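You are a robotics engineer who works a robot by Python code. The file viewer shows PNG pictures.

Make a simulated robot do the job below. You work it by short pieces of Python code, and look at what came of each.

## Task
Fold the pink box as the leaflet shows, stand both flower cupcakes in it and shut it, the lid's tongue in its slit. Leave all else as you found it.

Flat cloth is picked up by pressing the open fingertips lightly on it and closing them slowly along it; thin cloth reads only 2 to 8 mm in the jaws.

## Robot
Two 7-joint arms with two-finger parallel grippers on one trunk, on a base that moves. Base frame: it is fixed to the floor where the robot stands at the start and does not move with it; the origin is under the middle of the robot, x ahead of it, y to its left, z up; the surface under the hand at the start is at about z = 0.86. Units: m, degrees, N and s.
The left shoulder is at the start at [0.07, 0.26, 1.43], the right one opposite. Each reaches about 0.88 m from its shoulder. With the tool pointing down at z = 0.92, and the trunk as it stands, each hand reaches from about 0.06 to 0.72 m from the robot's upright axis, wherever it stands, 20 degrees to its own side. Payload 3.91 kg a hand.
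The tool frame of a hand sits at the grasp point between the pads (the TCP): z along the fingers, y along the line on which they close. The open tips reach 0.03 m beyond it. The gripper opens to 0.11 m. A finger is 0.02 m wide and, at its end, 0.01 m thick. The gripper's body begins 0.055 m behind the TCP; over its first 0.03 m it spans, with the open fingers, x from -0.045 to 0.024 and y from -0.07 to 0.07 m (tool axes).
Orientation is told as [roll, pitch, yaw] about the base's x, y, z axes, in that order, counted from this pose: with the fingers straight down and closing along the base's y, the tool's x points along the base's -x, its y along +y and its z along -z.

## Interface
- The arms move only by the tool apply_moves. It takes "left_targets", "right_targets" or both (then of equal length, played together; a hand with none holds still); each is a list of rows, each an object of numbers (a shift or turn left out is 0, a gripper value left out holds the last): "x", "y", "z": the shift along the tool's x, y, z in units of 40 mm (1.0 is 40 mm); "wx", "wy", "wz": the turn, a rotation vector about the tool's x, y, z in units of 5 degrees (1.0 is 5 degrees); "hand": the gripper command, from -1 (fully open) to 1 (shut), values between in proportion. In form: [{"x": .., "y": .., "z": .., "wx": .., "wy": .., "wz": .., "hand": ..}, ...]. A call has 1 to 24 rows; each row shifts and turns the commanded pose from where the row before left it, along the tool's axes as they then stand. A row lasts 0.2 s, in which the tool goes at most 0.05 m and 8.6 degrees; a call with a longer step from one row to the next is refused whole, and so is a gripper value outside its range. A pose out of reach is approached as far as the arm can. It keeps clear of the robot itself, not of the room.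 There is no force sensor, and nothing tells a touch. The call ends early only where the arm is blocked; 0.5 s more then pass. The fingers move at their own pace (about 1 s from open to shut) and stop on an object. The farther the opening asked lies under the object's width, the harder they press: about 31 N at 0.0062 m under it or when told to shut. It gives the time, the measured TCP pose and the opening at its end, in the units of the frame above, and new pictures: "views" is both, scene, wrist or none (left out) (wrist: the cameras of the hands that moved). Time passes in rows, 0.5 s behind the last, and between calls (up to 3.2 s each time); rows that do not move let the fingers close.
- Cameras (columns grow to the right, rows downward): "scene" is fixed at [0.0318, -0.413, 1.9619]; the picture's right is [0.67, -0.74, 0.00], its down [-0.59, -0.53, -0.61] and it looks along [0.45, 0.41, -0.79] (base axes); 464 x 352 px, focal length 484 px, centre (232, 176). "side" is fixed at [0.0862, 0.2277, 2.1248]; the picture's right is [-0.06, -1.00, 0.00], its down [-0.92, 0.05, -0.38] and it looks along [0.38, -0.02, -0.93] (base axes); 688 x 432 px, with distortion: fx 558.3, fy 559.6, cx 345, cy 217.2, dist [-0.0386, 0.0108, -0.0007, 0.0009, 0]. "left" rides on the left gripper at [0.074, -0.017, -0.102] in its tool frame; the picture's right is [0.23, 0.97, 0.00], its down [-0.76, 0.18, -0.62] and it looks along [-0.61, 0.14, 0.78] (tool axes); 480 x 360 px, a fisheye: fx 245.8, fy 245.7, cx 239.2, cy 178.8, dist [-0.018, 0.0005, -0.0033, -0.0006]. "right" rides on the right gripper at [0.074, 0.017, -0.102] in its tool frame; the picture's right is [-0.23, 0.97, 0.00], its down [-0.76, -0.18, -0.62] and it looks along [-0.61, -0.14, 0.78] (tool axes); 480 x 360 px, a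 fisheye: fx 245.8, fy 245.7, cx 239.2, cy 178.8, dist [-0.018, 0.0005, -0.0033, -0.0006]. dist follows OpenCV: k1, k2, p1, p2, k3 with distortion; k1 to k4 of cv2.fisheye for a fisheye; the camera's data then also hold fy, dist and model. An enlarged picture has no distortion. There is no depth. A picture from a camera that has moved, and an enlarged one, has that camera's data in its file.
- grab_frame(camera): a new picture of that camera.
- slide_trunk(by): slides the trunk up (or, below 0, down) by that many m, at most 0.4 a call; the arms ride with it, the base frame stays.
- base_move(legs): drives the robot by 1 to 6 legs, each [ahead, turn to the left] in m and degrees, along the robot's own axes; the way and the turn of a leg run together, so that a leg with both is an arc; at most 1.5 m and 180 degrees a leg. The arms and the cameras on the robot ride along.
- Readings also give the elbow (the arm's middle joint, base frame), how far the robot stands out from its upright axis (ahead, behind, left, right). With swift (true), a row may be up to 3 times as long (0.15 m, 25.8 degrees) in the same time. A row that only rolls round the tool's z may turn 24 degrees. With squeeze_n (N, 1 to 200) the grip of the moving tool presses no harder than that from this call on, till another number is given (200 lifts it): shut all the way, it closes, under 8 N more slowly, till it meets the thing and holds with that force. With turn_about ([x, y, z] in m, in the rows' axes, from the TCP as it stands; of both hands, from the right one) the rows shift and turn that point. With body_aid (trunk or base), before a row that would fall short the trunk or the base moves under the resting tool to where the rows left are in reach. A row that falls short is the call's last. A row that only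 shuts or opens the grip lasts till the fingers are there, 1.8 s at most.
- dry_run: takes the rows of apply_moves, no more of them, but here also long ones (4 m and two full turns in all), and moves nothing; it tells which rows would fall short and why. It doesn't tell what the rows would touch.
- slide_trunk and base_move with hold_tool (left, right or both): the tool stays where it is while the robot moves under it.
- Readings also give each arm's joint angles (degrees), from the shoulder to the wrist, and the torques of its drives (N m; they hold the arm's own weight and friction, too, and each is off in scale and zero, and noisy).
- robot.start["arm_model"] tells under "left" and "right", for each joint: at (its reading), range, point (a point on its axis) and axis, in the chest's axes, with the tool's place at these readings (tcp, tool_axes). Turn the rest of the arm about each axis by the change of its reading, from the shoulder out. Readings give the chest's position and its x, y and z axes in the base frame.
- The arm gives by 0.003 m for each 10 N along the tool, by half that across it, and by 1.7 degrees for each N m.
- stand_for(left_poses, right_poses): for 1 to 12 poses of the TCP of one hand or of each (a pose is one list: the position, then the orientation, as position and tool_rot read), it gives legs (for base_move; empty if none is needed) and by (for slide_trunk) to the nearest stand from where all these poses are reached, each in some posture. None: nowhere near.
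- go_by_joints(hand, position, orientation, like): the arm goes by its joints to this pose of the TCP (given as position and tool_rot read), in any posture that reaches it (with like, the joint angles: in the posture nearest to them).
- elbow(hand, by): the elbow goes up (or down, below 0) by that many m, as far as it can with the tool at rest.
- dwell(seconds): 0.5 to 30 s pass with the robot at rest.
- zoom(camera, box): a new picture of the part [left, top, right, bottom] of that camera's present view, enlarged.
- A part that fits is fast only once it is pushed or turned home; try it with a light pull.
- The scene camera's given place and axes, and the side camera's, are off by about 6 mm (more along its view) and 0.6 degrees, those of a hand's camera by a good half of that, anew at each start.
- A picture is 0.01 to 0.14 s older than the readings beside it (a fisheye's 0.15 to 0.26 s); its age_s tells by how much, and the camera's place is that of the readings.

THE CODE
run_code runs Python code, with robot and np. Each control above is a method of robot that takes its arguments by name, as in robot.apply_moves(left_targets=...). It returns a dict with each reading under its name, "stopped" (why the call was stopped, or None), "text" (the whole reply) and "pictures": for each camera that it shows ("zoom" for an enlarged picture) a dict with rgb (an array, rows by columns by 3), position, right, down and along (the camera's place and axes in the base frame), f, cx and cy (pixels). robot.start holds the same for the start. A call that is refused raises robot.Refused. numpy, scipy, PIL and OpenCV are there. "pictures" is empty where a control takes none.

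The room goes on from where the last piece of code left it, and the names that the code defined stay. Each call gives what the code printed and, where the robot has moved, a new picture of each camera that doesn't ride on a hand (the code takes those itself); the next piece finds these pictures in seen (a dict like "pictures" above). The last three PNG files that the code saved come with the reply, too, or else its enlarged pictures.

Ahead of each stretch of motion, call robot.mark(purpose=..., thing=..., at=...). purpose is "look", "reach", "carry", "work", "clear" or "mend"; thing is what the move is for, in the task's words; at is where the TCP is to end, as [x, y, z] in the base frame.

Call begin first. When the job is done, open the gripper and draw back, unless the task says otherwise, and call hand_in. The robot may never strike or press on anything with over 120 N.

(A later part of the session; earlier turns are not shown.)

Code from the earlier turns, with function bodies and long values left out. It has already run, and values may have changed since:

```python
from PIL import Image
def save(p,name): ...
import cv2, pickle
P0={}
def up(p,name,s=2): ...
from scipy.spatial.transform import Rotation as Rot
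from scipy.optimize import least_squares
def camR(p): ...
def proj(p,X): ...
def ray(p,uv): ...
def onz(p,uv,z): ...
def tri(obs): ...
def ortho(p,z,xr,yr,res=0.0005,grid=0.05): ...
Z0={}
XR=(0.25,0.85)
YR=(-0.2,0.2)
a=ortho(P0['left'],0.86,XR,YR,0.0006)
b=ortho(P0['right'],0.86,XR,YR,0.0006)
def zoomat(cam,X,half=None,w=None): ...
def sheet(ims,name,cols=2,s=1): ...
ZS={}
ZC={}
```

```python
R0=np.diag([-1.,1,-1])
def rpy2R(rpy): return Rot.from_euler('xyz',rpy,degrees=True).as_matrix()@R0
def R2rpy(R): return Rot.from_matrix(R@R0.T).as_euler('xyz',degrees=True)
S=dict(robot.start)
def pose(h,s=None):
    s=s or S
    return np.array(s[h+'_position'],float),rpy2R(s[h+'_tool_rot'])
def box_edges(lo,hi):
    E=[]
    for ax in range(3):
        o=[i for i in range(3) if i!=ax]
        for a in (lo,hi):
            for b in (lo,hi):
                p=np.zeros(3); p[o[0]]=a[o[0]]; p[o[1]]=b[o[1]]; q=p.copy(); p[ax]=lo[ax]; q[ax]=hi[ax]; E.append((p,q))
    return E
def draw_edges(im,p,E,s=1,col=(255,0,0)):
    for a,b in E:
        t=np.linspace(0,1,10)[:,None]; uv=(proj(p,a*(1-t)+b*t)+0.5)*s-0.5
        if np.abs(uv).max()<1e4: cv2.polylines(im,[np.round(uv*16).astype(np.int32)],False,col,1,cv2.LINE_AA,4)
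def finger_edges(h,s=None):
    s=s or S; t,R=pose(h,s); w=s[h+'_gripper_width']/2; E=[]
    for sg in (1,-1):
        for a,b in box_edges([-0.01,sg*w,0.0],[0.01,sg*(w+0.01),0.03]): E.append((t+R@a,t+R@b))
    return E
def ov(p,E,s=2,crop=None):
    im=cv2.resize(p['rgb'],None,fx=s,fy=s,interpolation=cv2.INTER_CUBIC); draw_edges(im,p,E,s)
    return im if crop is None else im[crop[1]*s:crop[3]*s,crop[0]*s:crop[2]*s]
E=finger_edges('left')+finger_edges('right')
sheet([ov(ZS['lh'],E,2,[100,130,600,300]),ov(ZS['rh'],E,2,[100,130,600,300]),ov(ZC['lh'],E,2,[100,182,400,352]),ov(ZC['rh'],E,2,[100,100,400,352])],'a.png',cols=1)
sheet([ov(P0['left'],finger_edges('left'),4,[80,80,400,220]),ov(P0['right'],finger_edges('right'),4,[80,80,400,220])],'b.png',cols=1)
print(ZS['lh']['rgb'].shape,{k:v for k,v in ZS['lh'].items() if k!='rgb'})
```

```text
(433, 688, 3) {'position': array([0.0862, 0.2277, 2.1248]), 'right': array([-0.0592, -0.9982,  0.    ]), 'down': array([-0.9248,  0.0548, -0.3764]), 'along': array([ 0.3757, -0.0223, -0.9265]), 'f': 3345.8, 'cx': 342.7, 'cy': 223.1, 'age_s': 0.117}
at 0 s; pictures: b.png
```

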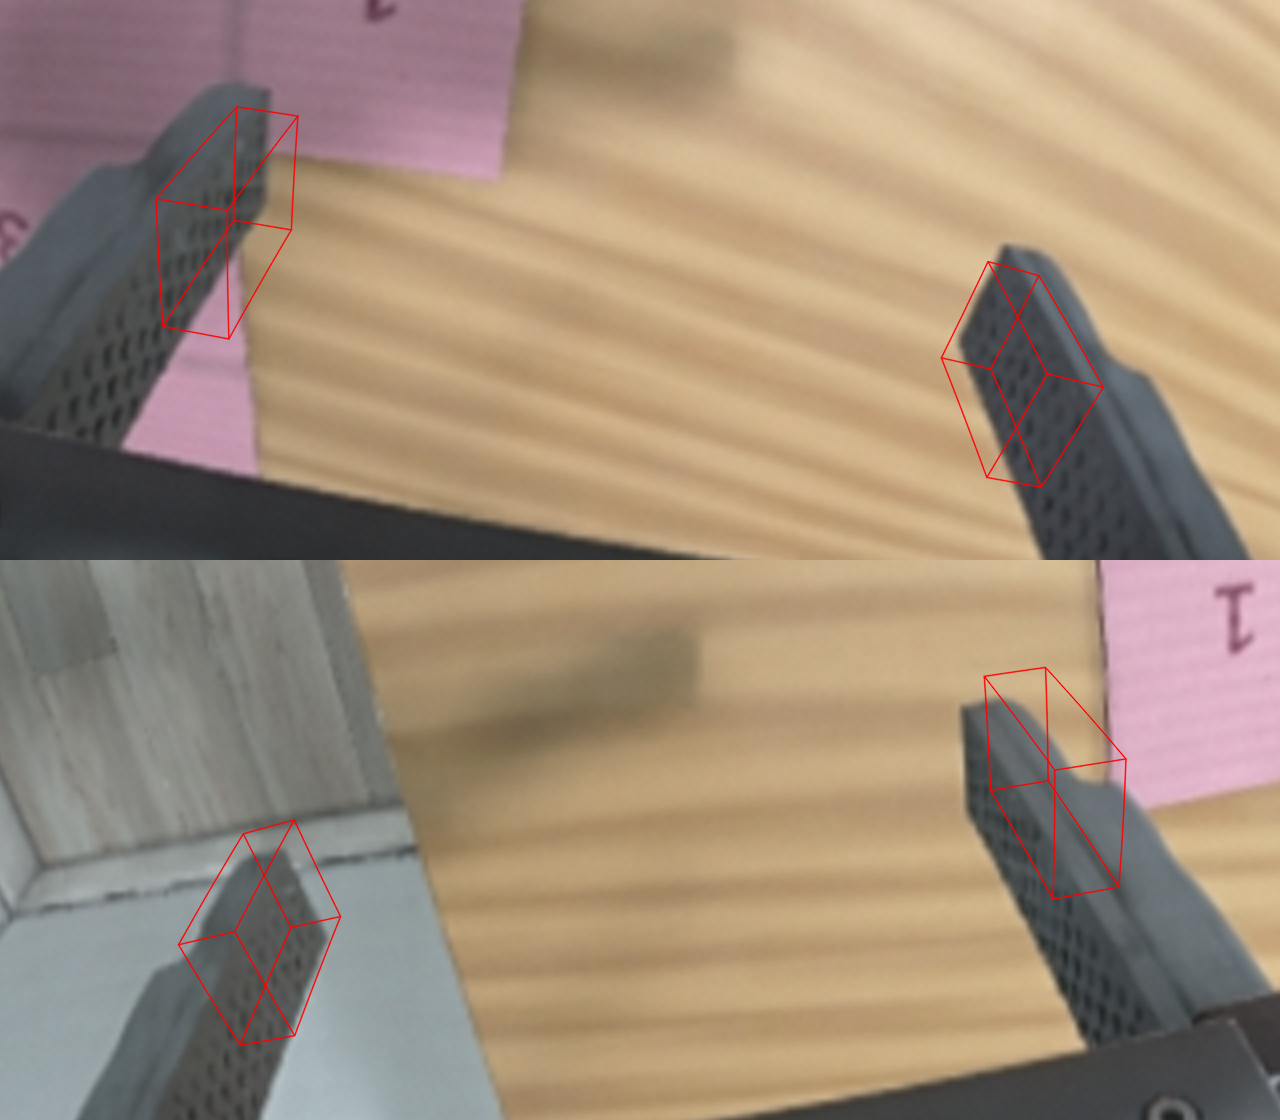

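View /workdir/runs/start0/a.png

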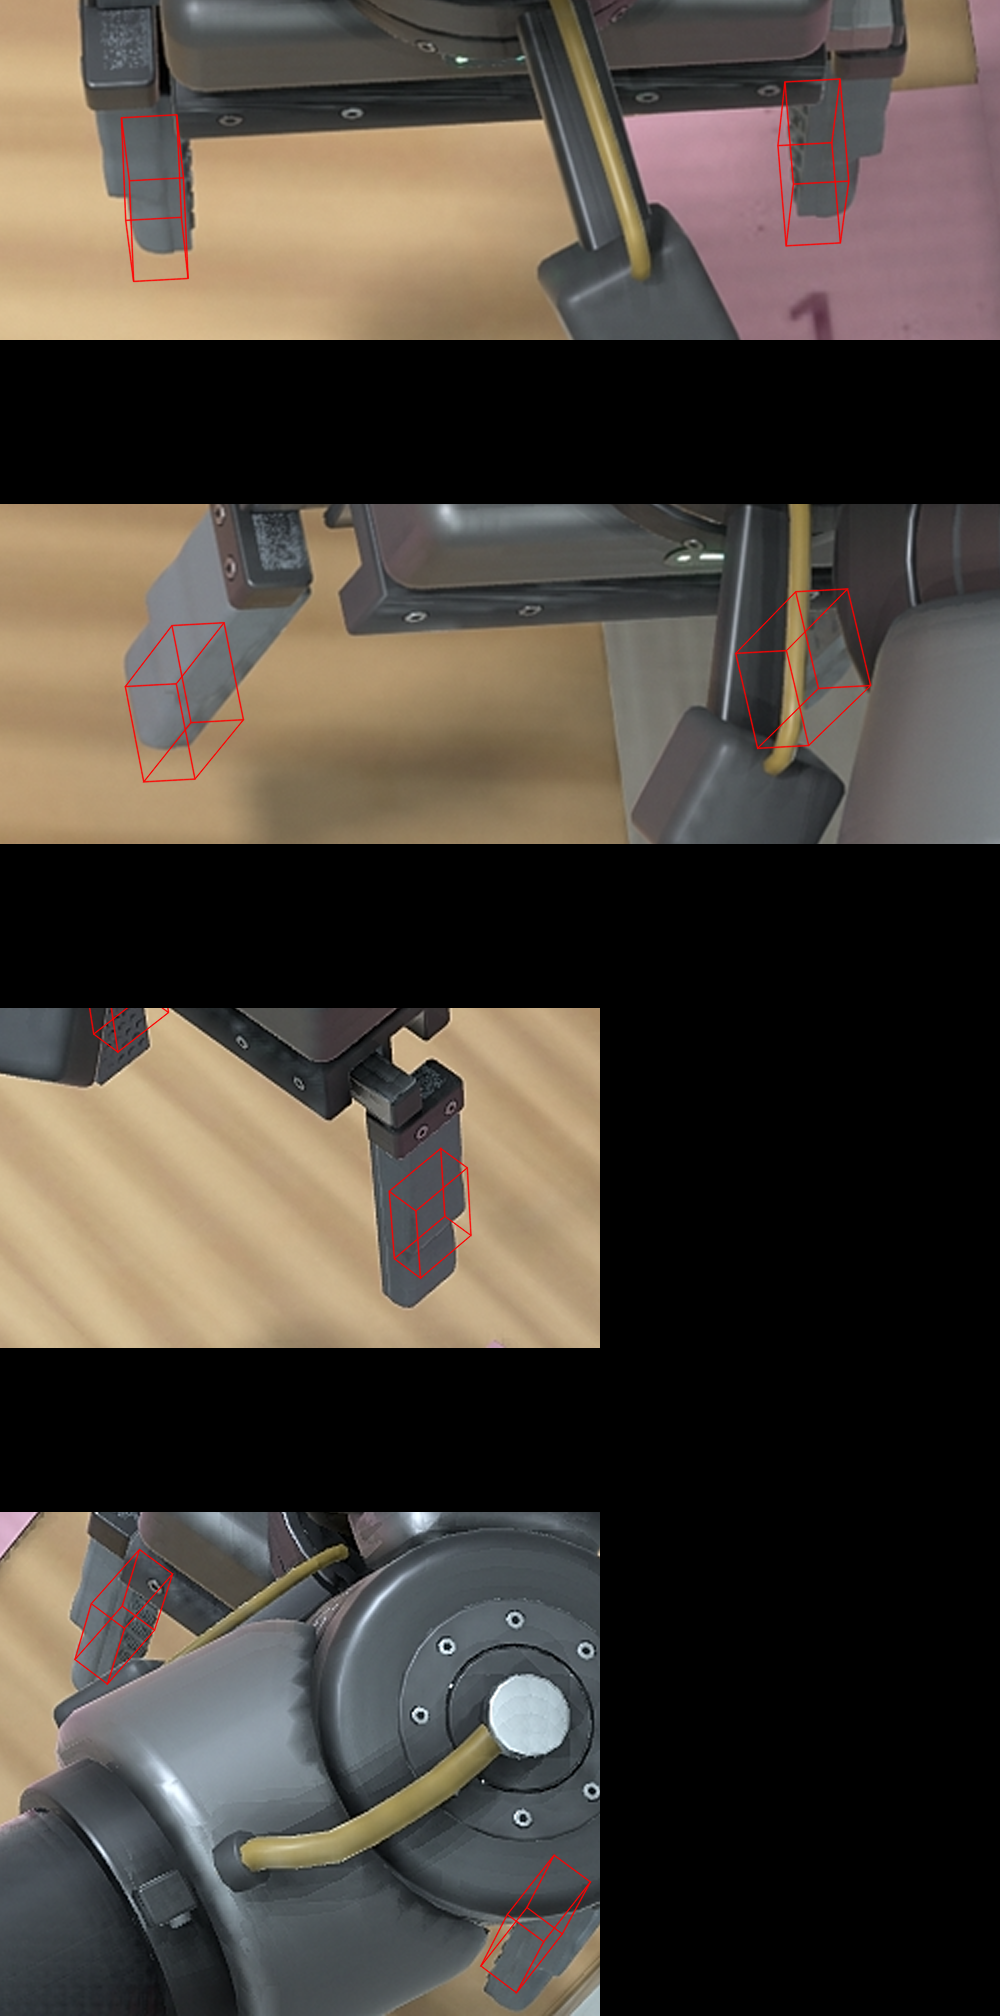

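```python
def cpx(u,v,crop,s): return np.array([crop[0]+(u+0.5)/s-0.5,crop[1]+(v+0.5)/s-0.5])
def opx(p,c,r): return proj(p,np.array([0.85-r*0.0006,0.2-c*0.0006,0.86]))
OBS=[] # (cam, picture, state, kind, id, uv, sigma_px)
def add(cam,p,kind,i,uv,sg,s=None): OBS.append((cam,p,s or S,kind,i,np.array(uv,float),sg))
cr=[80,80]
for h,L in dict(left=[((.01,-1),270,90),((-.01,-1),265,205),((.01,1),1005,245),((-.01,1),959,340)],right=[((.01,-1),281,287),((-.01,-1),326,377),((.01,1),961,147),((-.01,1),967,248)]).items():
    for i,u,v in L: add(h,P0[h],'tip',(h,)+i,cpx(u,v,cr,4),0.7)
add('side',ZS['lh'],'tip',('left',.01,1),cpx(193,250,[100,130],2),1.5)
add('side',ZS['lh'],'tip',('left',.01,-1),cpx(797,215,[100,130],2),1.5)
add('side',ZS['rh'],'tip',('right',.01,1),cpx(190,241,[100,130],2),3)
add('scene',ZC['lh'],'tip',('left',.01,-1),cpx(383,284,[100,182],2),2)
add('scene',ZC['lh'],'tip',('left',-.01,1),cpx(150,40,[100,182],2),1.5)
add('scene',ZC['lh'],'tip',('left',.01,1),cpx(101,77,[100,182],2),1.5)
add('scene',ZC['rh'],'tip',('right',.01,-1),cpx(484,476,[100,100],2),2)
for h,L in dict(left=[(142,418),(301,457),(705,509),(806,512)],right=[(184,514),(274,510),(604,470),(746,439)]).items():
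    for k,(u,v) in enumerate(L): add(h,P0[h],'screw',(h,k),cpx(u,v,[0,0],2),0.7)
for k,(u,v) in zip([3,2,1,0],[(230,120),(351,113),(647,97),(768,91)]): add('side',ZS['lh'],'screw',('left',k),cpx(u,v,[100,130],2),1.2)
for k,(u,v) in zip([3,2],[(415,113),(530,106)]): add('side',ZS['rh'],'screw',('right',k),cpx(u,v,[100,130],2),1.2)
for k,(u,v) in zip([1,0],[(242,35),(299,75)]): add('scene',ZC['lh'],'screw',('left',k),cpx(u,v,[100,182],2),1.2)
add('scene',ZC['rh'],'screw',('right',3),cpx(155,73,[100,100],2),1.2)
for n,(c,r) in dict(sL=(252,579),sR=(416,571),Lfo=(47,415),Lno=(55,591),gL=(186,588),gR=(484,573),Rfo=(604,390),Rfi=(473,395)).items(): add('left',P0['left'],'flat',n,opx(P0['left'],c,r),0.6)
for n,(c,r) in dict(sR=(1081,553),gR=(1146,556),Rfi=(1139,381),Rno=(1274,549),lidL=(836,80)).items(): add('right',P0['right'],'flat',n,opx(P0['right'],c-667,r),0.6)
for n,(c,r) in dict(sL=(917,583.5),sR=(1076.5,575),Lfo=(717,426),Lno=(726,599),gL=(852,592),gR=(1142,576),Rfo=(1260,395),Rfi=(1132,402),Rno=(1270,570),lidL=(829,103),lidR=(1117,88),slit=(1004,721.5),inL=(877,859),inR=(1144,846),eL=(855,674),eR=(1148,658)).items(): add('scene',Z0['scene'],'flat',n,opx(Z0['scene'],c-667,r),0.7)
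for z,d in dict(fl=dict(sL=(414.5,224),Lno=(125,260),gL=(317,240),eL=(331,358)),fr=dict(sR=(286,267.3),Rfo=(521,9),Rfi=(336,26),Rno=(571,245),eR=(410,380),gR=(384,265)),near=dict(slit=(335.7,162),inL=(160,381),inR=(577,338)),far=dict(lidL=(117,136),lidR=(515,99))).items():
    for n,uv in d.items(): add('side',ZS[z],'flat',n,uv,1.2)
CAMS=['side','scene','left','right']
CAL={c:np.zeros(6) for c in CAMS}
def fixcam(cam,p,s=None,cal=None):
    c=(cal or CAL)[cam]; q=dict(p)
    if cam in('left','right'):
        t,R=pose(cam,s); dR=R@Rot.from_rotvec(c[3:]).as_matrix()@R.T; dt=R@c[:3]
    else: dR=Rot.from_rotvec(c[3:]).as_matrix(); dt=c[:3]
    q['position']=np.array(p['position'])+dt
    for k in('right','down','along'): q[k]=dR@np.array(p[k])
    return q
names=sorted({o[4] for o in OBS if o[3]=='flat'})
x0=np.r_[np.zeros(24),0.861,[0.024,0.062,0.035,-0.06],np.concatenate([np.mean([onz(o[1],o[5],0.86)[:2] for o in OBS if o[4]==n],0) for n in names])]
def res(x,show=False):
    cal={c:x[6*i:6*i+6] for i,c in enumerate(CAMS)}; r=[]
    for cam,p,s,kind,i,uv,sg in OBS:
        if kind=='flat': k=names.index(i); X=np.r_[x[29+2*k:31+2*k],x[24]]
        else:
            t,R=pose(i[0],s)
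            X=t+R@(np.array([i[1],i[2]*s[i[0]+'_gripper_width']/2,0.03]) if kind=='tip' else np.array([x[25],[-x[26],-x[27],x[27],x[26]][i[1]],x[28]]))
        e=(proj(fixcam(cam,p,s,cal),X)-uv); r+=list(e/sg)
        if show and np.abs(e/sg).max()>1.5: print(cam,kind,i,e)
    for i,c in enumerate(CAMS):
        f=1 if i<2 else 0.6
        r+=list(x[6*i:6*i+3]/(0.006*f))+list(x[6*i+3:6*i+6]/(np.radians(0.6)*f))
    r.append((x[24]-0.861)/0.006)
    return np.array(r)
sol=least_squares(res,x0,loss='soft_l1'); x=sol.x; res(x,True)
cov=np.linalg.inv(sol.jac.T@sol.jac); sd=np.sqrt(np.diag(cov))
for i,c in enumerate(CAMS): CAL[c]=x[6*i:6*i+6].copy(); print(c,x[6*i:6*i+3]*1000,np.degrees(x[6*i+3:6*i+6]))
print('z',x[24],sd[24],'screw',x[25:29])
FP={n:x[29+2*k:31+2*k] for k,n in enumerate(names)}
for k,n in enumerate(names): print(n,FP[n],sd[29+2*k:31+2*k]*1000)
SCREW=x[25:29].copy(); ZT=x[24]
```

```text
left tip ('left', -0.01, -1) [0.7759 1.2992]
left tip ('left', -0.01, 1) [-0.5355  1.3751]
right tip ('right', -0.01, 1) [-0.2631  1.9612]
side tip ('left', 0.01, -1) [-2.282   1.5059]
scene tip ('right', 0.01, -1) [-3.8683 -1.3949]
side [-1.8986 -0.9428  3.0627] [ 0.1741  0.1902 -0.1002]
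scene [1.2962 0.9012 0.1891] [ 0.3212 -0.1104 -0.54  ]
left [-6.1394  2.0097  7.0424] [-0.0107 -0.3391  0.0981]
right [ 4.0766  3.2406 -0.5941] [-0.3113  0.132  -0.1208]
z 0.8595891838364335 0.0009461741738880803 screw [ 0.0227  0.046   0.0252 -0.0625]
Lfo [0.6057 0.174 ] [0.9592 0.7151]
Lno [0.5017 0.1701] [0.7384 0.6418]
Rfi [ 0.6173 -0.0766] [0.7853 0.5602]
Rfo [ 0.6201 -0.154 ] [0.8241 0.6575]
Rno [ 0.5158 -0.1585] [0.6665 0.5648]
eL [0.4557 0.0924] [0.6735 0.5364]
eR [ 0.4631 -0.0851] [0.6856 0.5583]
gL [0.5046 0.0933] [0.696  0.5036]
gR [ 0.512  -0.0816] [0.6523 0.5007]
inL [0.3438 0.0799] [0.6139 0.503 ]
inR [ 0.3503 -0.0817] [0.6507 0.5458]
lidL [0.7993 0.1051] [1.1898 0.768 ]
lidR [ 0.8067 -0.069 ] [1.1585 0.7369]
sL [0.5092 0.0541] [0.6497 0.4999]
sR [ 0.5135 -0.0421] [0.6524 0.5153]
slit [0.4257 0.0024] [0.6445 0.5091]
at 0 s; pictures: none, as the robot has not moved
```

```python
ZSf={k:fixcam('side',v) for k,v in ZS.items()}; ZCf={k:fixcam('scene',v) for k,v in ZC.items()}
yaw0=np.arctan2(-(FP['gL']-FP['gR'])[0],(FP['gL']-FP['gR'])[1]); O0=(FP['gL']+FP['gR'])/2
print(np.degrees(yaw0),O0)
def Rz(a): return Rot.from_euler('z',a).as_matrix()
def tob(X,O=O0,yaw=yaw0): return Rz(yaw)[:2,:2].T@(np.array(X)[:2]-O)
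for n in FP: print(n,tob(FP[n])*1000)
for z,d in dict(fl=dict(s1=(375,224),s2=(453,216),s3=(454,224),s4=(376,232),ch1=(141,344),ch2=(166,376),eL=(331,358),earroot=(132,259),gap1=(314.5,240),gap2=(319.5,240),crease=(294,50),crF=(560,221)),
  near=dict(sl1=(260,166),sl2=(410,150),sl3=(412,158),sl4=(261,174),fwL=(115,178),fwR=(553,134),iL=(123,178),iR=(547,135),t1=(206,377),t2=(212,382),t3=(282,375),t4=(285,369),t5=(453,351),t6=(459,356),t7=(528,349),t8=(532,343)),
  far=dict(g1=(251,123),g2=(249,108),g3=(268,72),g4=(350,66),g5=(376,94),g6=(379,110),hL=(148,360),hR=(557,321)),
  mid=dict(bL=(114,237),bR=(531,198),crB=(300,213),crH=(300,42))).items():
    for n,uv in d.items(): print(z,n,tob(onz(ZSf[z],uv,ZT))*1000)
# table edge and cupcakes
ps=fixcam('side',P0['side']); pc=fixcam('scene',P0['scene'])
Image.fromarray(np.hstack([ortho(ps,0.859,(0.3,1.1),(-0.45,0.8),0.001)])).save('o1.png')
for n,a,b in [('Y1',(233,90),(299,100)),('Y2',(208,143),(230,121)),('Y3',(278,141),(297,159)),('Yleaf',(240,181),(238,175)),('P1',(482,147),(479,291)),('P2',(439,193),(399,294)),('P3',(509,206),(453,351)),('Pleaf',(464,239),(391,354))]:
    print(n,tri([(ZSf['cup'],a),(ZCf['cup'],cpx(b[0],b[1],[0,0],1.5))]))
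```

```text
2.4161107244898665 [0.5083 0.0059]
Lfo [104.3467 163.9279]
Lno [  0.2747 164.361 ]
Rfi [105.4234 -86.9582]
Rfo [ 104.98   -164.4119]
Rno [   0.5042 -164.5352]
eL [-48.9405  88.7046]
eR [-48.9778 -88.9656]
gL [-0.     87.5557]
gR [  0.     -87.5557]
inL [-161.2962   80.9031]
inR [-161.5555  -80.7762]
lidL [294.9115  86.869 ]
lidR [294.9294 -87.3876]
sL [ 2.9196 48.1422]
sR [  3.1282 -48.1131]
slit [-82.7167   0.0785]
fl s1 [ 4.5108 63.6971]
fl s2 [ 4.6165 32.1924]
fl s3 [ 1.23   32.2979]
fl s4 [ 1.1273 63.7729]
fl ch1 [-35.3929 162.4364]
fl ch2 [-49.4126 154.1653]
fl eL [-48.8537  88.7222]
fl earroot [ -0.0144 161.9737]
fl gap1 [ 0.3408 88.6461]
fl gap2 [ 0.1335 86.6622]
fl crease [82.2274 86.0564]
fl crF [ -1.9193 -10.0291]
near sl1 [-81.2431  29.8241]
near sl2 [-80.9377 -29.7733]
near sl3 [-84.2254 -30.0026]
near sl4 [-84.4841  29.9298]
near fwL [-80.1509  87.0491]
near fwR [-80.3456 -86.8371]
near iL [-80.476   83.9325]
near iR [-80.5026 -84.4141]
near t1 [-161.5832   63.1523]
near t2 [-163.7292   61.1524]
near t3 [-163.833    34.0936]
near t4 [-161.6604   32.5899]
near t5 [-161.4469  -32.6405]
near t6 [-163.5988  -34.5913]
near t7 [-163.6629  -61.4121]
near t8 [-161.5241  -63.3666]
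far g1 [295.1343  28.2867]
far g2 [302.5935  28.1182]
far g3 [319.527   17.3909]
far g4 [318.7656 -18.6131]
far g5 [303.7212 -27.756 ]
far g6 [295.711  -27.8356]
far hL [186.8632  87.1582]
far hR [186.9599 -87.0036]
mid bL [105.9871  86.6489]
mid bR [105.3848 -86.8159]
mid crB [108.6476   9.0159]
mid crH [186.1399  -2.7964]
Y1 (array([ 0.8879, -0.1102,  0.9245]), [np.float64(5.30744420074136e-05), np.float64(5.3074442007265364e-05)])
Y2 (array([ 0.8614, -0.0958,  0.9246]), [np.float64(0.0004909139104004918), np.float64(0.0004909139104005357)])
Y3 (array([ 0.8615, -0.1259,  0.9247]), [np.float64(0.00040006933546004204), np.float64(0.00040006933546020445)])
Yleaf (array([ 0.849 , -0.1099,  0.9136]), [np.float64(0.0002595794548795398), np.float64(0.0002595794548795435)])
P1 (array([ 0.8534, -0.2121,  0.9242]), [np.float64(0.0004154109204361619), np.float64(0.00041541092043586924)])
P2 (array([ 0.8319, -0.1902,  0.9244]), [np.float64(0.0004795311162946825), np.float64(0.00047953111629487087)])
P3 (array([ 0.8242, -0.219 ,  0.9228]), [np.float64(0.000103550401282174), np.float64(0.00010355040128228816)])
Pleaf (array([ 0.8146, -0.2005,  0.9138]), [np.float64(7.96453699443714e-05), np.float64(7.964536994430245e-05)])
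at 0 s; pictures: o1.png
```

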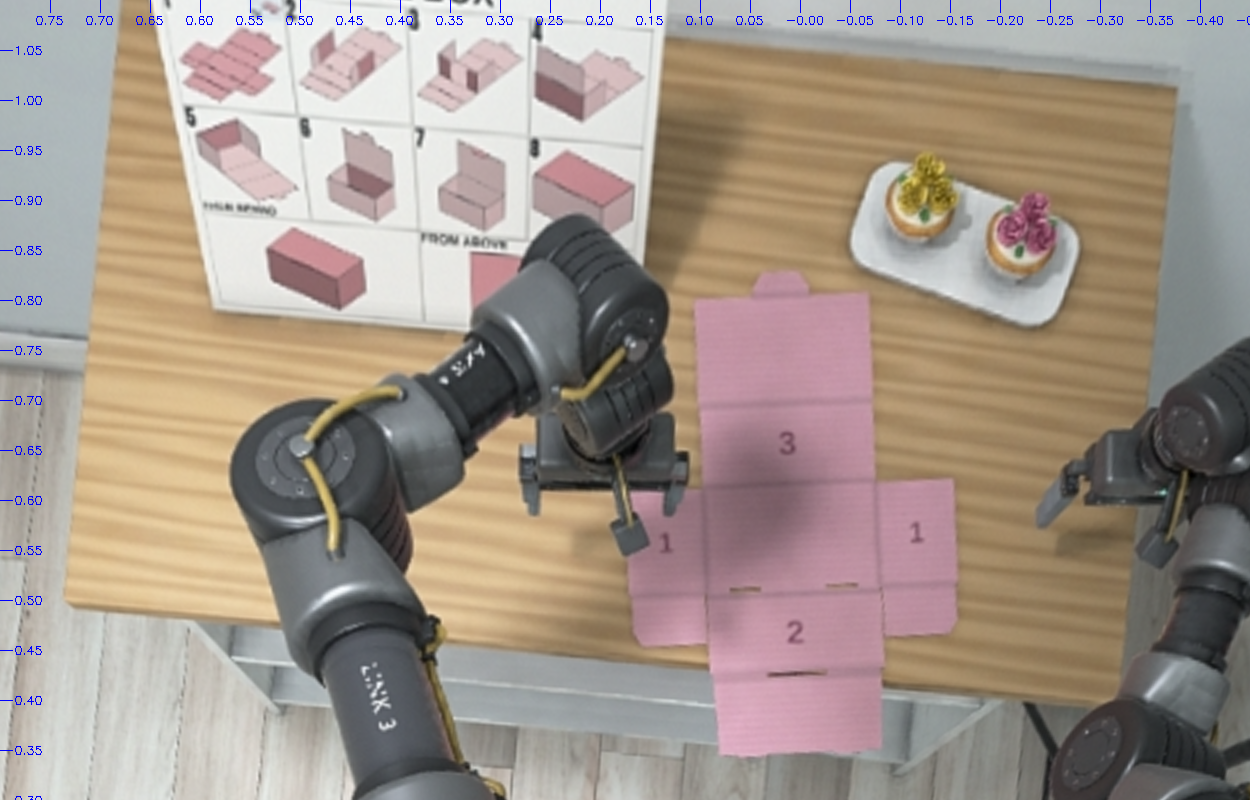

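```python
a=robot.zoom(camera='side',box=[440,200,688,432])['pictures']['zoom']
sheet([a['rgb']],'a.png',cols=1,s=1.5)
up(P0['side'],'b.png',2); up(P0['scene'],'c.png',2)
for uv in [(476,381),(530,285),(560,325)]: print(uv,onz(ps,uv,0.0))
for uv in [(625,298),(688,262)]: print(uv,[onz(ps,uv,z) for z in (0.4,0.8,1.0,1.2)])
```

```text
(476, 381) [ 0.2599 -0.262   0.    ]
(530, 285) [ 0.6076 -0.5272  0.    ]
(560, 325) [ 0.4442 -0.6141  0.    ]
(625, 298) [array([ 0.4473, -0.6809,  0.4   ]), array([ 0.3633, -0.4707,  0.8   ]), array([ 0.3213, -0.3657,  1.    ]), array([ 0.2792, -0.2606,  1.2   ])]
(688, 262) [array([ 0.5512, -0.9182,  0.4   ]), array([ 0.4431, -0.6532,  0.8   ]), array([ 0.3891, -0.5206,  1.    ]), array([ 0.335 , -0.3881,  1.2   ])]
at 0 s; pictures: a.png, b.png, c.png
```

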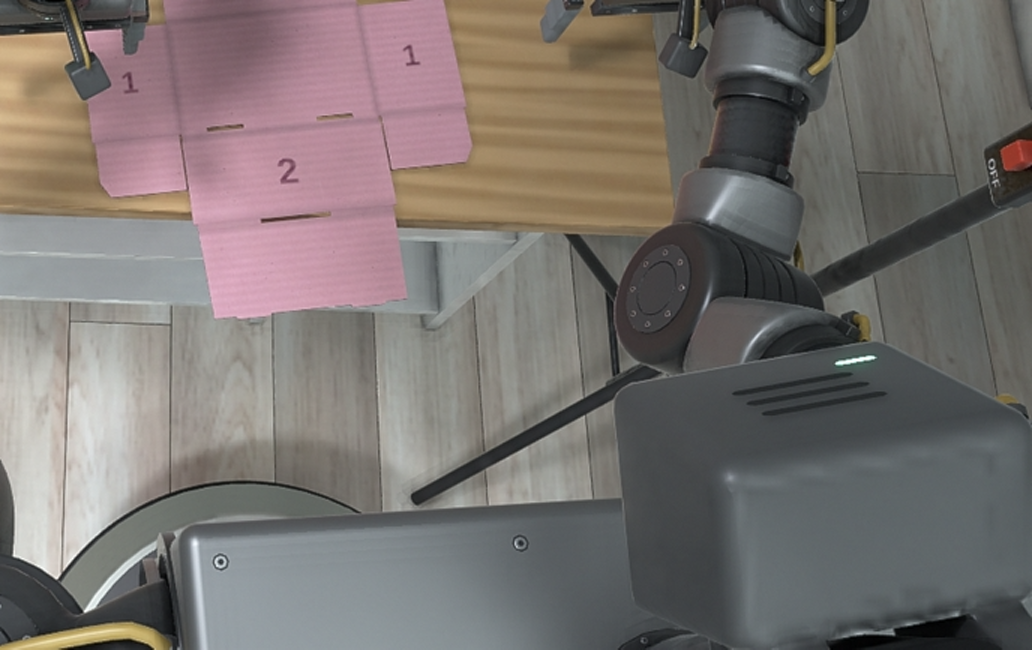

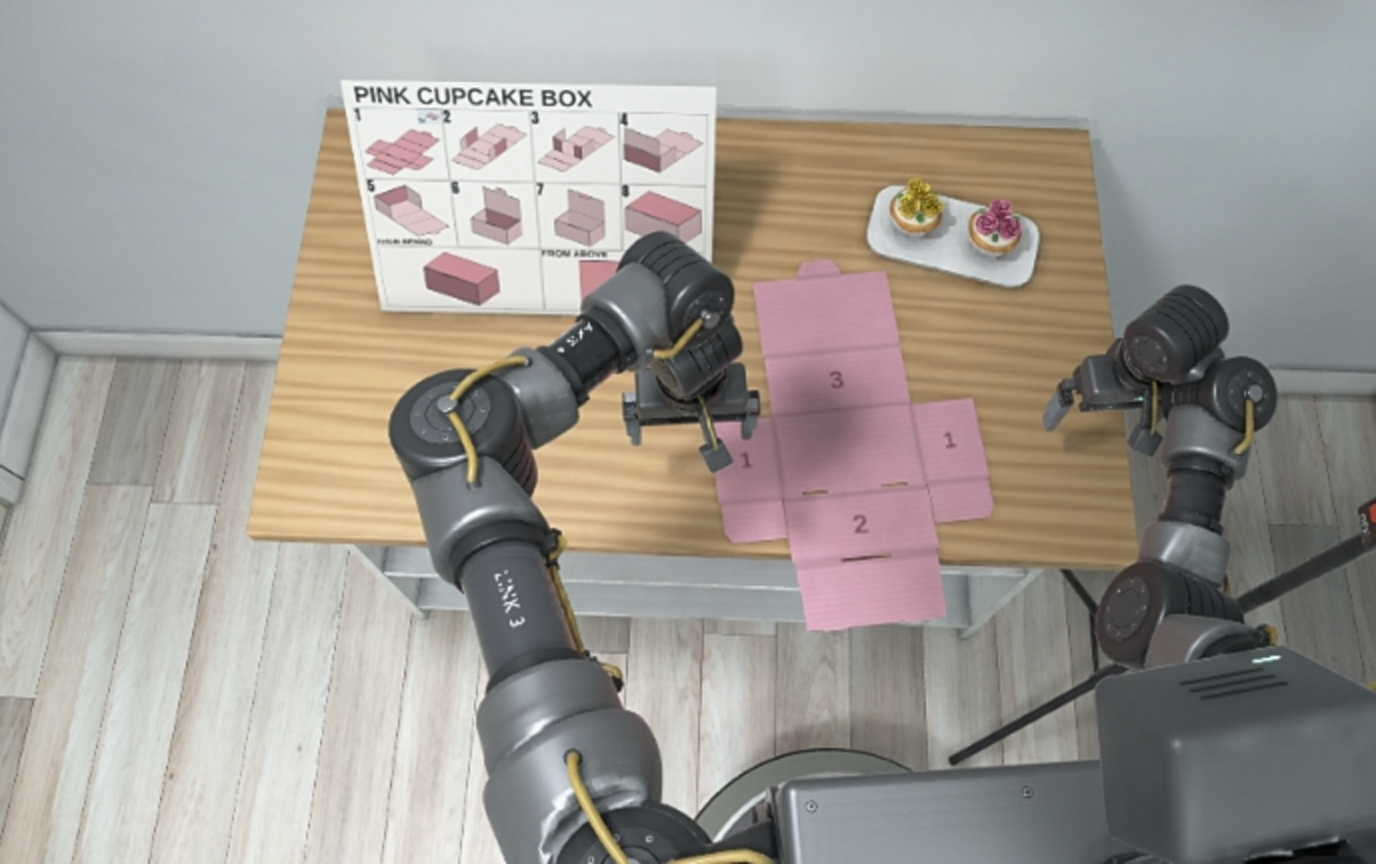

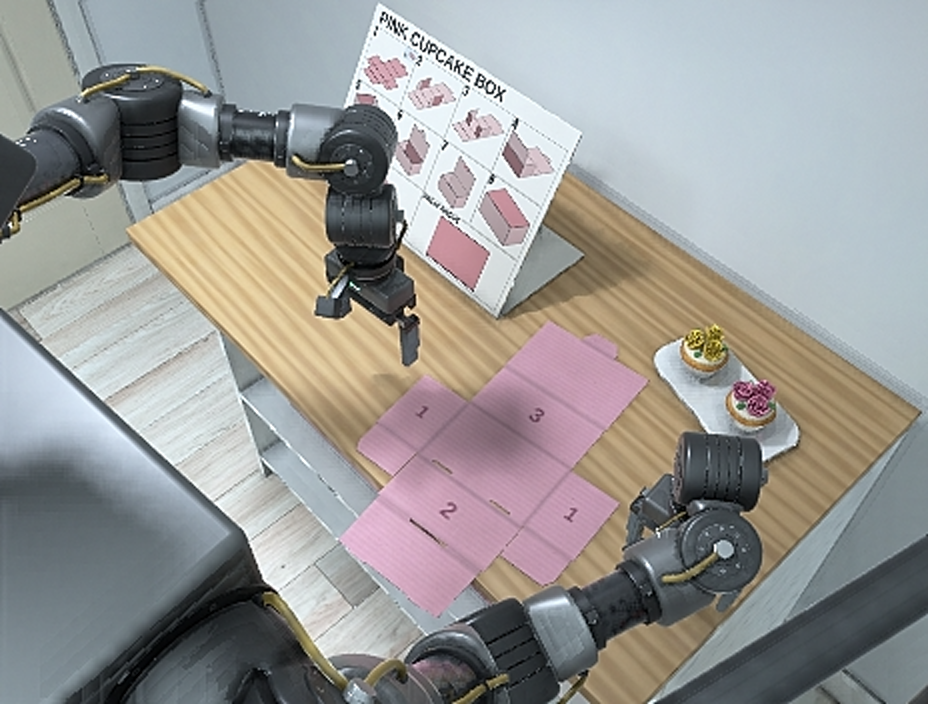

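```python
def hd(p,uv): o,d=ray(p,uv); return o[:2],d[:2]/np.linalg.norm(d[:2])
o1,d1=hd(ps,(650,284))
for uv in [(464,284),(362,350),(420,312)]:
    o2,d2=hd(pc,uv); t=np.linalg.solve(np.c_[d1,-d2],o2-o1); print(o1+t[0]*d1)
AM=robot.start['arm_model']
def fk(h,q,chest=None,full=False):
    m=AM[h]; chest=np.array(S['chest position']) if chest is None else chest
    R=np.eye(3); t=np.zeros(3); pts=[]; axs=[]
    for i in range(7):
        p=np.array(m['point'][i]); a=np.array(m['axis'][i]); a=a/np.linalg.norm(a)
        pts.append(R@p+t+chest); axs.append(R@a)
        Ri=Rot.from_rotvec(a*np.radians(q[i]-m['at'][i])).as_matrix()
        t=R@(p-Ri@p)+t; R=R@Ri
    pos=R@np.array(m['tcp'])+t+chest; Rt=R@np.array(m['tool_axes']).T
    return (pos,Rt,np.array(pts),np.array(axs)) if full else (pos,Rt)
def jac(h,q,chest=None):
    pos,Rt,pts,axs=fk(h,q,chest,True); return np.vstack([np.cross(axs,pos-pts).T,axs.T])
def ik(h,pos,R,q0,chest=None,it=60,center=0.0):
    rg=np.array(AM[h]['range']); q=np.array(q0,float); mid=rg.mean(1); half=(rg[:,1]-rg[:,0])/2
    for k in range(it):
        p,Rc=fk(h,q,chest); e=np.r_[pos-p,0.3*Rot.from_matrix(R@Rc.T).as_rotvec()]
        J=jac(h,q,chest)*np.array([1,1,1,.3,.3,.3])[:,None]
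        Ji=J.T@np.linalg.inv(J@J.T+1e-5*np.eye(6)); dq=Ji@e
        if center and k<it-8:
            u=(q-mid)/half; dq+=(np.eye(7)-Ji@J)@(-center*u**5)
        m=np.abs(dq).max()
        if m>0.3: dq*=0.3/m
        q=np.clip(q+np.degrees(dq),rg[:,0],rg[:,1])
        if not center and np.linalg.norm(e)<1e-5: break
    return q,np.linalg.norm(e)
for h in('left','right'):
    o=fk(h,S[h+'_joint angles'],full=True); print(o[0],R2rpy(o[1])); print(o[2])
yawT=np.radians(-5.4)
def Rhand(h,tilt,yaw=None,pitch=0,spin=0):
    # closing axis along the box's u, camera outward; tilt: the hand leans outward; pitch: it leans toward the robot
    yaw=yawT if yaw is None else yaw; sg=1 if h=='left' else -1
    return Rz(yaw)@Rot.from_euler('y',-pitch,degrees=True).as_matrix()@Rot.from_euler('x',-sg*tilt,degrees=True).as_matrix()@Rz(np.radians(-sg*(90-spin)))@R0
for h,sg in(('left',1),('right',-1)):
    for tilt,tip in[(0,[0.48,0,0.86]),(20,[0.48,0,0.86]),(50,[0.41,sg*0.15,0.85]),(50,[0.45,sg*0.05,0.91]),(0,[0.41,sg*0.1,0.88])]:
        R=Rhand(h,tilt); q,e=ik(h,np.array(tip)-0.03*R[:,2],R,S[h+'_joint angles'],center=0.3); o=fk(h,q,full=True)
        print(h,tilt,np.round(q),round(e,4),'elbow',o[2][3],'wrist',o[2][4],R[:,0],R[:,2])
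```

```text
[ 0.3548 -0.445 ]
[ 0.3357 -0.3975]
[ 0.3481 -0.4282]
[0.5448 0.2    1.0103] [-0.0047 -0.0604 -0.0178]
[[0.0692 0.1877 1.4299]
 [0.0692 0.26   1.4299]
 [0.167  0.306  1.3951]
 [0.4078 0.3851 1.3119]
 [0.5625 0.2133 1.2746]
 [0.5446 0.1999 1.2003]
 [0.5446 0.1999 1.1453]]
[ 0.5501 -0.2726  0.9715] [-0.0499 -0.1403 -0.0095]
[[ 0.0692 -0.1879  1.4299]
 [ 0.0692 -0.2603  1.4299]
 [ 0.1235 -0.2452  1.3313]
 [ 0.2751 -0.2241  1.1129]
 [ 0.4907 -0.3134  1.132 ]
 [ 0.5497 -0.2725  1.1615]
 [ 0.5498 -0.2725  1.1065]]
left 0 [ 61.  -4. -98.  57. -69. -21.  53.] 0.0 elbow [0.3938 0.2006 1.2421] wrist [0.504  0.0146 1.1523] [0.0941 0.9956 0.    ] [ 0.  0. -1.]
left 20 [ 55.  10. -88.  68. -56. -16.  41.] 0.0 elbow [0.3782 0.294  1.2118] wrist [0.5044 0.1139 1.1315] [ 0.0884  0.9355 -0.342 ] [-0.0322 -0.3405 -0.9397]
left 50 [ 37.  39. -77.  77. -41.  17.  16.] 0.0 elbow [0.2646 0.4743 1.1848] wrist [0.4238 0.3612 1.0557] [ 0.0605  0.6399 -0.766 ] [-0.0721 -0.7626 -0.6428]
left 50 [ 45.  31. -78.  82. -43.   8.  28.] 0.0 elbow [0.3137 0.4276 1.1926] wrist [0.4655 0.2706 1.1083] [ 0.0605  0.6399 -0.766 ] [-0.0721 -0.7626 -0.6428]
left 0 [  66.   13. -108.   92.  -67.  -25.   73.] 0.0 elbow [0.407  0.3176 1.2663] wrist [0.4416 0.1067 1.1705] [0.0941 0.9956 0.    ] [ 0.  0. -1.]
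right 0 [ 25. -12. -22.  64. -50. -91. -10.] 0.0 elbow [ 0.2491 -0.1726  1.1072] wrist [ 0.4599 -0.0749  1.0788] [-0.0941 -0.9956  0.    ] [ 0.  0. -1.]
right 20 [ 27.  -1. -26.  66. -72. -60.  13.] 0.0 elbow [ 0.2665 -0.241   1.1061] wrist [ 0.4811 -0.1508  1.0804] [-0.0884 -0.9355 -0.342 ] [ 0.0322  0.3405 -0.9397]
right 50 [  31.  -23.   90.   83.  -45. -113. -110.] 0.0764 elbow [ 0.2544 -0.1409  1.1207] wrist [ 0.3267 -0.3266  0.9978] [-0.0605 -0.6399 -0.766 ] [ 0.0721  0.7626 -0.6428]
right 50 [  24.  -23.   61.  101.  -17. -113. -114.] 0.2489 elbow [ 0.2274 -0.1374  1.1073] wrist [ 0.3574 -0.3313  1.0893] [-0.0605 -0.6399 -0.766 ] [ 0.0721  0.7626 -0.6428]
right 0 [   5.   -3.  -25.   98.   -1. -104.  -59.] 0.0 elbow [ 0.1309 -0.2304  1.0564] wrist [ 0.3421 -0.1326  1.0816] [-0.0941 -0.9956  0.    ] [ 0.  0. -1.]
at 0 s; pictures: none, as the robot has not moved
```

```python
pr=fixcam('right',P0['right']); pl=fixcam('left',P0['left'])
def plane(p,a,b):
    o,d1=ray(p,a); _,d2=ray(p,b); n=np.cross(d1,d2); return n/np.linalg.norm(n),o
n1,oa=plane(ps,(1063/2,570/2),(1095/2,610/2)); n2,ob=plane(pr,(40/2,58/2),(290/2,19/2))
n3,oc=plane(ps,(625,298),(688,262))
A=np.array([n1,n2,n3]); print('hub',np.linalg.solve(A,[n1@oa,n2@ob,n3@oc]))
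A=np.array([n1,n2,[0,0,1]]); print('foot',np.linalg.solve(A,[n1@oa,n2@ob,0]))
n4,od=plane(pc,(464,282),(362,347))
A=np.array([n3,n4,[0,0,1]])
for z in (1.2,1.4,1.6,1.8): print(np.linalg.solve(A,[n3@oc,n4@od,z]))
a=robot.zoom(camera='right',box=[0,0,200,150])['pictures']['zoom']
b=robot.zoom(camera='scene',box=[300,228,464,352])['pictures']['zoom']
c=robot.zoom(camera='side',box=[560,220,688,330])['pictures']['zoom']
sheet([a['rgb'],b['rgb'],c['rgb']],'a.png',cols=2)
```

```text
hub [ 0.3689 -0.5048  0.332 ]
foot [ 0.279  -0.7221  0.    ]
[ 0.3345 -0.387   1.2   ]
[ 0.3562 -0.4274  1.4   ]
[ 0.3779 -0.4679  1.6   ]
[ 0.3996 -0.5083  1.8   ]
at 0 s; pictures: a.png
```

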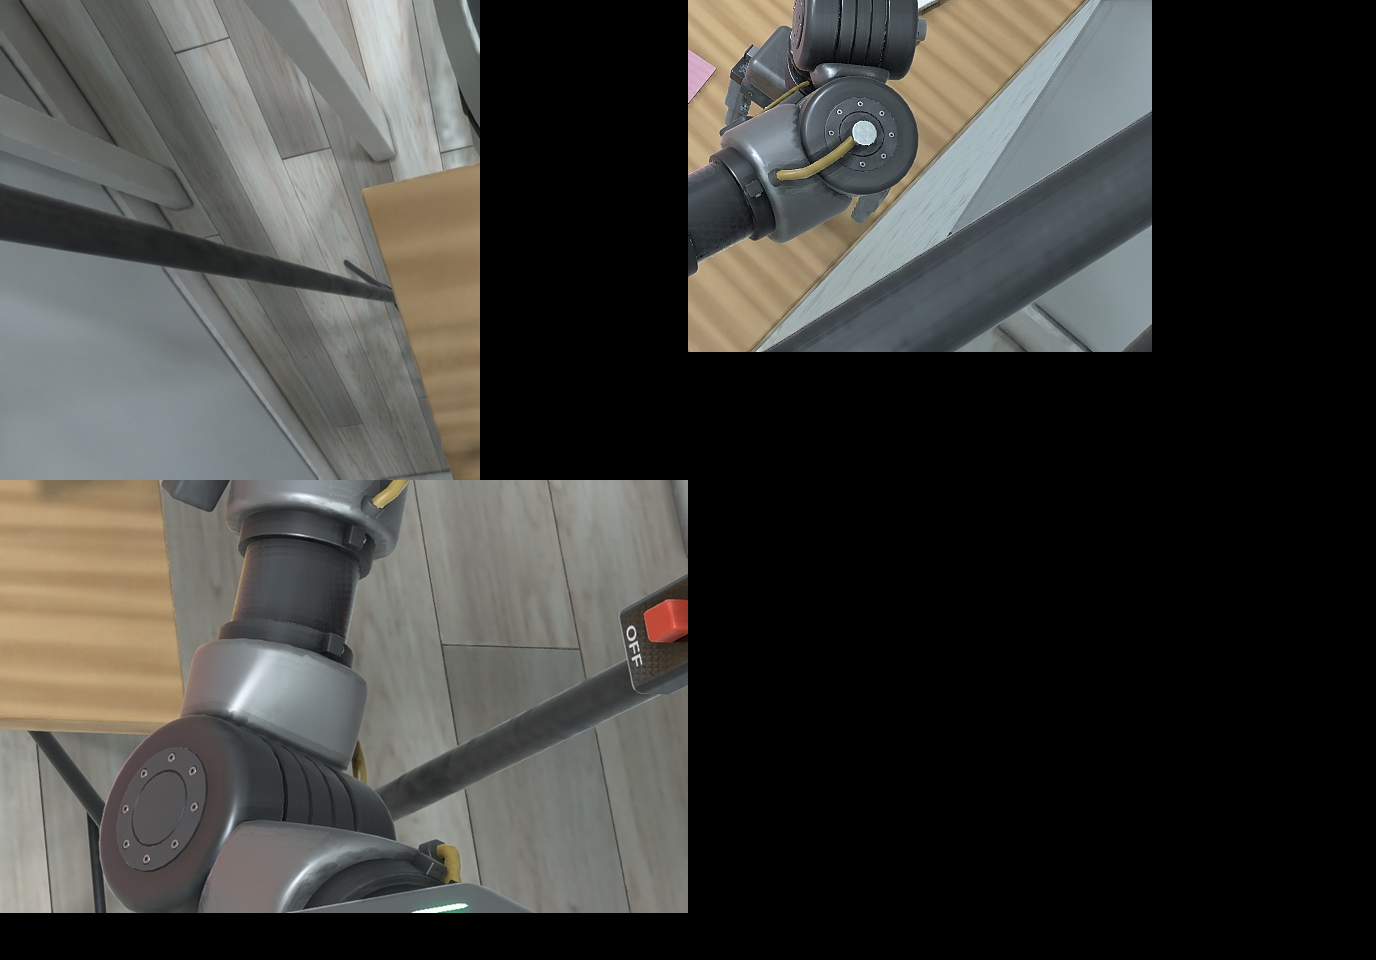

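```python
ar=fixcam('right',a); n2,ob=plane(ar,(5,213),(385,294))
cr_=fixcam('side',c); n3,oc=plane(cr_,(395,800-480),(625,685-480))
A=np.array([n2,n3,[0,0,1]])
for z in (0.3,0.8,1.2,1.5): print(np.linalg.solve(A,[n2@ob,n3@oc,z]))
for z in (1.3,1.5,1.7): print(onz(pc,(464,282),z),onz(pc,(362,347),z))
CMD={h:pose(h) for h in('left','right')}
def rows_from(p0,R0_,poses,hands=None):
    rows=[]; p,R=p0,R0_
    for k,(p1,R1) in enumerate(poses):
        d=R.T@(p1-p)/0.04; w=np.degrees(Rot.from_matrix(R.T@R1).as_rotvec())/5
        r=dict(x=float(d[0]),y=float(d[1]),z=float(d[2]),wx=float(w[0]),wy=float(w[1]),wz=float(w[2]))
        if hands is not None and hands[k] is not None: r['hand']=float(hands[k])
        rows.append(r); p,R=p1,R1
    return rows
def tipP(tip,R): return (np.array(tip,float)-0.03*R[:,2],R)
r=robot.dry_run(right_targets=rows_from(*CMD['right'],[tipP([0.45,-0.2,0.92],Rhand('right',30)),tipP([0.41,-0.15,0.85],Rhand('right',50)),tipP([0.45,-0.05,0.91],Rhand('right',50)),tipP([0.41,-0.1,0.88],Rhand('right',0))]))
print(r)
r=robot.dry_run(left_targets=rows_from(*CMD['left'],[tipP([0.56,0.02,0.87],Rhand('left',20)),tipP([0.48,0.02,0.87],Rhand('left',20))]))
print(r)
```

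```text
[ 0.3699 -0.5001  0.3   ]
[ 0.37  -0.501  0.8  ]
[ 0.3701 -0.5018  1.2   ]
[ 0.3702 -0.5024  1.5   ]
[ 0.4956 -0.4577  1.3   ] [ 0.3137 -0.3965  1.3   ]
[ 0.3559 -0.4439  1.5   ] [ 0.2289 -0.4012  1.5   ]
[ 0.2162 -0.4301  1.7   ] [ 0.1442 -0.4059  1.7   ]
{'stopped': None, 'text': "right hand would fall short: row 1, 2, 3, 4 (row 1: the arm would meet the robot's body; short by 0.119 m and 89.0 degrees; another posture of the arm reaches the last pose; with body_aid the robot looks for a place from which the rows are in reach)", 'right hand would fall short': "row 1, 2, 3, 4 (row 1: the arm would meet the robot's body; short by 0.119 m and 89.0 degrees; another posture of the arm reaches the last pose; with body_aid the robot looks for a place from which the rows are in reach)", 'pictures': {}}
{'stopped': None, 'text': 'every row is in reach', 'every row is in reach': '', 'pictures': {}}
at 0 s; pictures: scene, side
```

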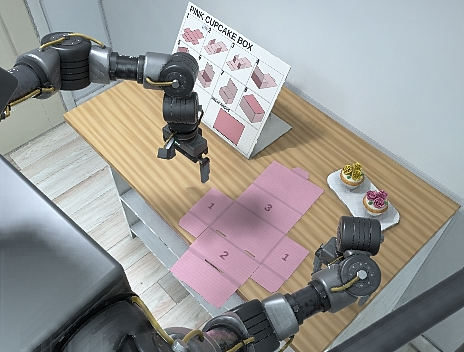

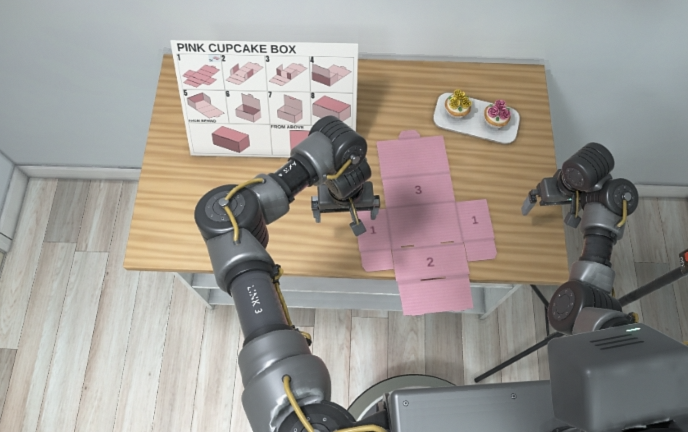

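```python
POLE=np.array([0.370,-0.501])
def segd(a,b,c):
    a,b=a[:2],b[:2]; t=np.clip((c-a)@(b-a)/max((b-a)@(b-a),1e-9),0,1); return np.linalg.norm(a+t*(b-a)-c)
def poleclear(q,chest=None):
    p,R,P,_=fk('right',q,chest,True); return min(segd(P[i],P[i+1],POLE) for i in range(1,6))
def margin(h,q):
    rg=np.array(AM[h]['range']); return np.minimum(q-rg[:,0],rg[:,1]-q).min()
def family(h,pos,R,chest=None,n=150,seed=0):
    rg=np.array(AM[h]['range']); rs=np.random.RandomState(seed); out=[]
    for k in range(n):
        q,e=ik(h,pos,R,rs.uniform(rg[:,0],rg[:,1])*0.8,chest,it=40)
        if e<1e-4: out.append(q)
    out.sort(key=lambda q:q[2]); keep=[]
    for q in out:
        if all(np.abs(q-k).max()>14 for k in keep): keep.append(q)
    return keep
for lab,tip,R in [('lift',[0.41,-0.10,0.85],Rhand('right',45)),('liftdiag',[0.41,-0.10,0.85],Rhand('right',42,pitch=20)),('ear',[0.43,-0.02,0.88],Rhand('right',5)),('hold',[0.49,0.03,0.86],Rhand('right',22))]:
    print(lab)
    for q in family('right',*tipP(tip,R),n=70):
        o=fk('right',q,full=True); print('  ',np.round(q),'m %.0f'%margin('right',q),'pole %.3f'%poleclear(q),'elbow',o[2][3])
```

```text
lift
   [  68.   25. -147.   89.   18.    1.   61.] m 0 pole 0.095 elbow [ 0.3824 -0.4072  1.2734]
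   [  57.   34. -121.   89.   -3.    3.   48.] m 26 pole 0.060 elbow [ 0.3359 -0.4518  1.2391]
   [  47.   38. -101.   89.  -17.    1.   39.] m 46 pole 0.080 elbow [ 0.298  -0.4667  1.2079]
   [ 34.  37. -77.  88. -33.  -2.  29.] m 51 pole 0.111 elbow [ 0.2536 -0.4653  1.1689]
   [ 25.  34. -60.  86. -44.  -6.  21.] m 40 pole 0.130 elbow [ 0.2236 -0.452   1.1408]
   [ 19.  30. -44.  84. -55. -11.  15.] m 29 pole 0.147 elbow [ 0.1981 -0.4301  1.1157]
   [ 13.  23. -28.  82. -65. -19.   7.] m 19 pole 0.161 elbow [ 0.1752 -0.3961  1.0915]
   [ 10.  15. -12.  80. -76. -28.   1.] m 8 pole 0.169 elbow [ 0.1606 -0.355   1.0737]
   [ 62. -19. 130.  77.  83. -36. 104.] m 1 pole 0.215 elbow [ 0.3845 -0.1617  1.2428]
   [ 68. -12. 147.  80.  73. -25.  97.] m 0 pole 0.203 elbow [ 0.4067 -0.1995  1.2668]
liftdiag
   [  63.   27. -147.   96.   28.  -19.   39.] m 0 pole 0.086 elbow [ 0.3666 -0.4154  1.2519]
   [  50.   37. -119.   97.    9.  -16.   26.] m 28 pole 0.074 elbow [ 0.3041 -0.4665  1.2142]
   [ 37.  40. -95.  97.  -5. -16.  17.] m 47 pole 0.117 elbow [ 0.2511 -0.4812  1.1803]
   [ 24.  39. -74.  97. -16. -17.   8.] m 47 pole 0.149 elbow [ 0.2044 -0.4773  1.1492]
   [ 10.  33. -48.  96. -32. -20.  -2.] m 48 pole 0.180 elbow [ 0.1491 -0.4498  1.1107]
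   [ -1.  19. -19.  93. -52. -29. -17.] m 32 pole 0.198 elbow [ 0.0937 -0.3757  1.069 ]
   [ -3.  10.  -4.  92. -62. -35. -25.] m 22 pole 0.199 elbow [ 0.0788 -0.3229  1.0555]
   [ -3.  -1.  12.  90. -72. -43. -33.] m 12 pole 0.204 elbow [ 0.0776 -0.2613  1.0503]
   [ -0. -12.  30.  87. -83. -54. -42.] m 1 pole 0.213 elbow [ 0.0947 -0.1978  1.0562]
   [ 60. -22. 131.  87.  84. -55.  82.] m 0 pole 0.219 elbow [ 0.3711 -0.1381  1.2346]
   [ 66. -15. 147.  89.  75. -46.  75.] m 0 pole 0.209 elbow [ 0.396  -0.1785  1.2547]
ear
   [  85.  -10. -147.   88.  -29.   -5.  104.] m 0 pole 0.300 elbow [ 0.4346 -0.1756  1.3706]
   [  71.    2. -117.   84.  -55.  -16.   86.] m 25 pole 0.248 elbow [ 0.4231 -0.2488  1.2927]
   [ 57.   7. -91.  80. -73. -30.  73.] m 11 pole 0.228 elbow [ 0.3864 -0.2733  1.2216]
   [ 49.   6. -76.  78. -81. -40.  67.] m 3 pole 0.230 elbow [ 0.3592 -0.2717  1.185 ]
   [  21.   -8.  -53.   77.   84. -104. -115.] m 0 pole 0.351 elbow [ 0.2188 -0.183   1.0896]
   [  16.   -7.  -46.   83.   60. -101.  -97.] m 14 pole 0.358 elbow [ 0.1918 -0.1899  1.0775]
   [ 11.  -8. -36.  88.  27. -99. -74.] m 15 pole 0.371 elbow [ 0.1658 -0.1914  1.0692]
   [ 10.  -9. -31.  89.  10. -99. -63.] m 14 pole 0.377 elbow [ 0.1577 -0.1878  1.0678]
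   [  9. -11. -22.  89. -15. -99. -46.] m 12 pole 0.383 elbow [ 0.1534 -0.1775  1.069 ]
   [  11.  -15.   -9.   84.  -55. -101.  -19.] m 8 pole 0.380 elbow [ 0.1677 -0.1547  1.0787]
   [  14.  -18.   -2.   80.  -75. -103.   -4.] m 5 pole 0.380 elbow [ 0.184  -0.1413  1.0881]
hold
   [  78.   -6. -147.   73.  -11.    1.   93.] m 0 pole 0.280 elbow [ 0.431  -0.206   1.3283]
   [  66.    5. -115.   70.  -36.   -6.   68.] m 28 pole 0.236 elbow [ 0.4108 -0.2636  1.2642]
   [ 57.   7. -95.  68. -48. -15.  55.] m 30 pole 0.223 elbow [ 0.3858 -0.2779  1.221 ]
   [ 49.   7. -77.  65. -56. -25.  43.] m 28 pole 0.224 elbow [ 0.3582 -0.2776  1.1842]
   [ 40.   5. -57.  63. -63. -37.  30.] m 21 pole 0.240 elbow [ 0.3264 -0.2652  1.1506]
   [ 34.   1. -43.  62. -66. -47.  21.] m 18 pole 0.262 elbow [ 0.3015 -0.2485  1.1298]
   [ 28.  -4. -26.  62. -66. -60.   7.] m 18 pole 0.297 elbow [ 0.2703 -0.2207  1.1103]
   [ 23.  -9. -13.  64. -61. -71.  -9.] m 14 pole 0.333 elbow [ 0.242  -0.1911  1.0989]
   [ 13. -23.  -3.  74.   1. -84. -78.] m 0 pole 0.385 elbow [ 0.1787 -0.1113  1.0983]
   [ 17. -16.  -3.  69. -43. -80. -34.] m 7 pole 0.372 elbow [ 0.2063 -0.1528  1.0925]
   [ 14. -21.  -2.  73. -13. -83. -65.] m 2 pole 0.385 elbow [ 0.1823 -0.1223  1.0947]
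at 0 s; pictures: none, as the robot has not moved
```

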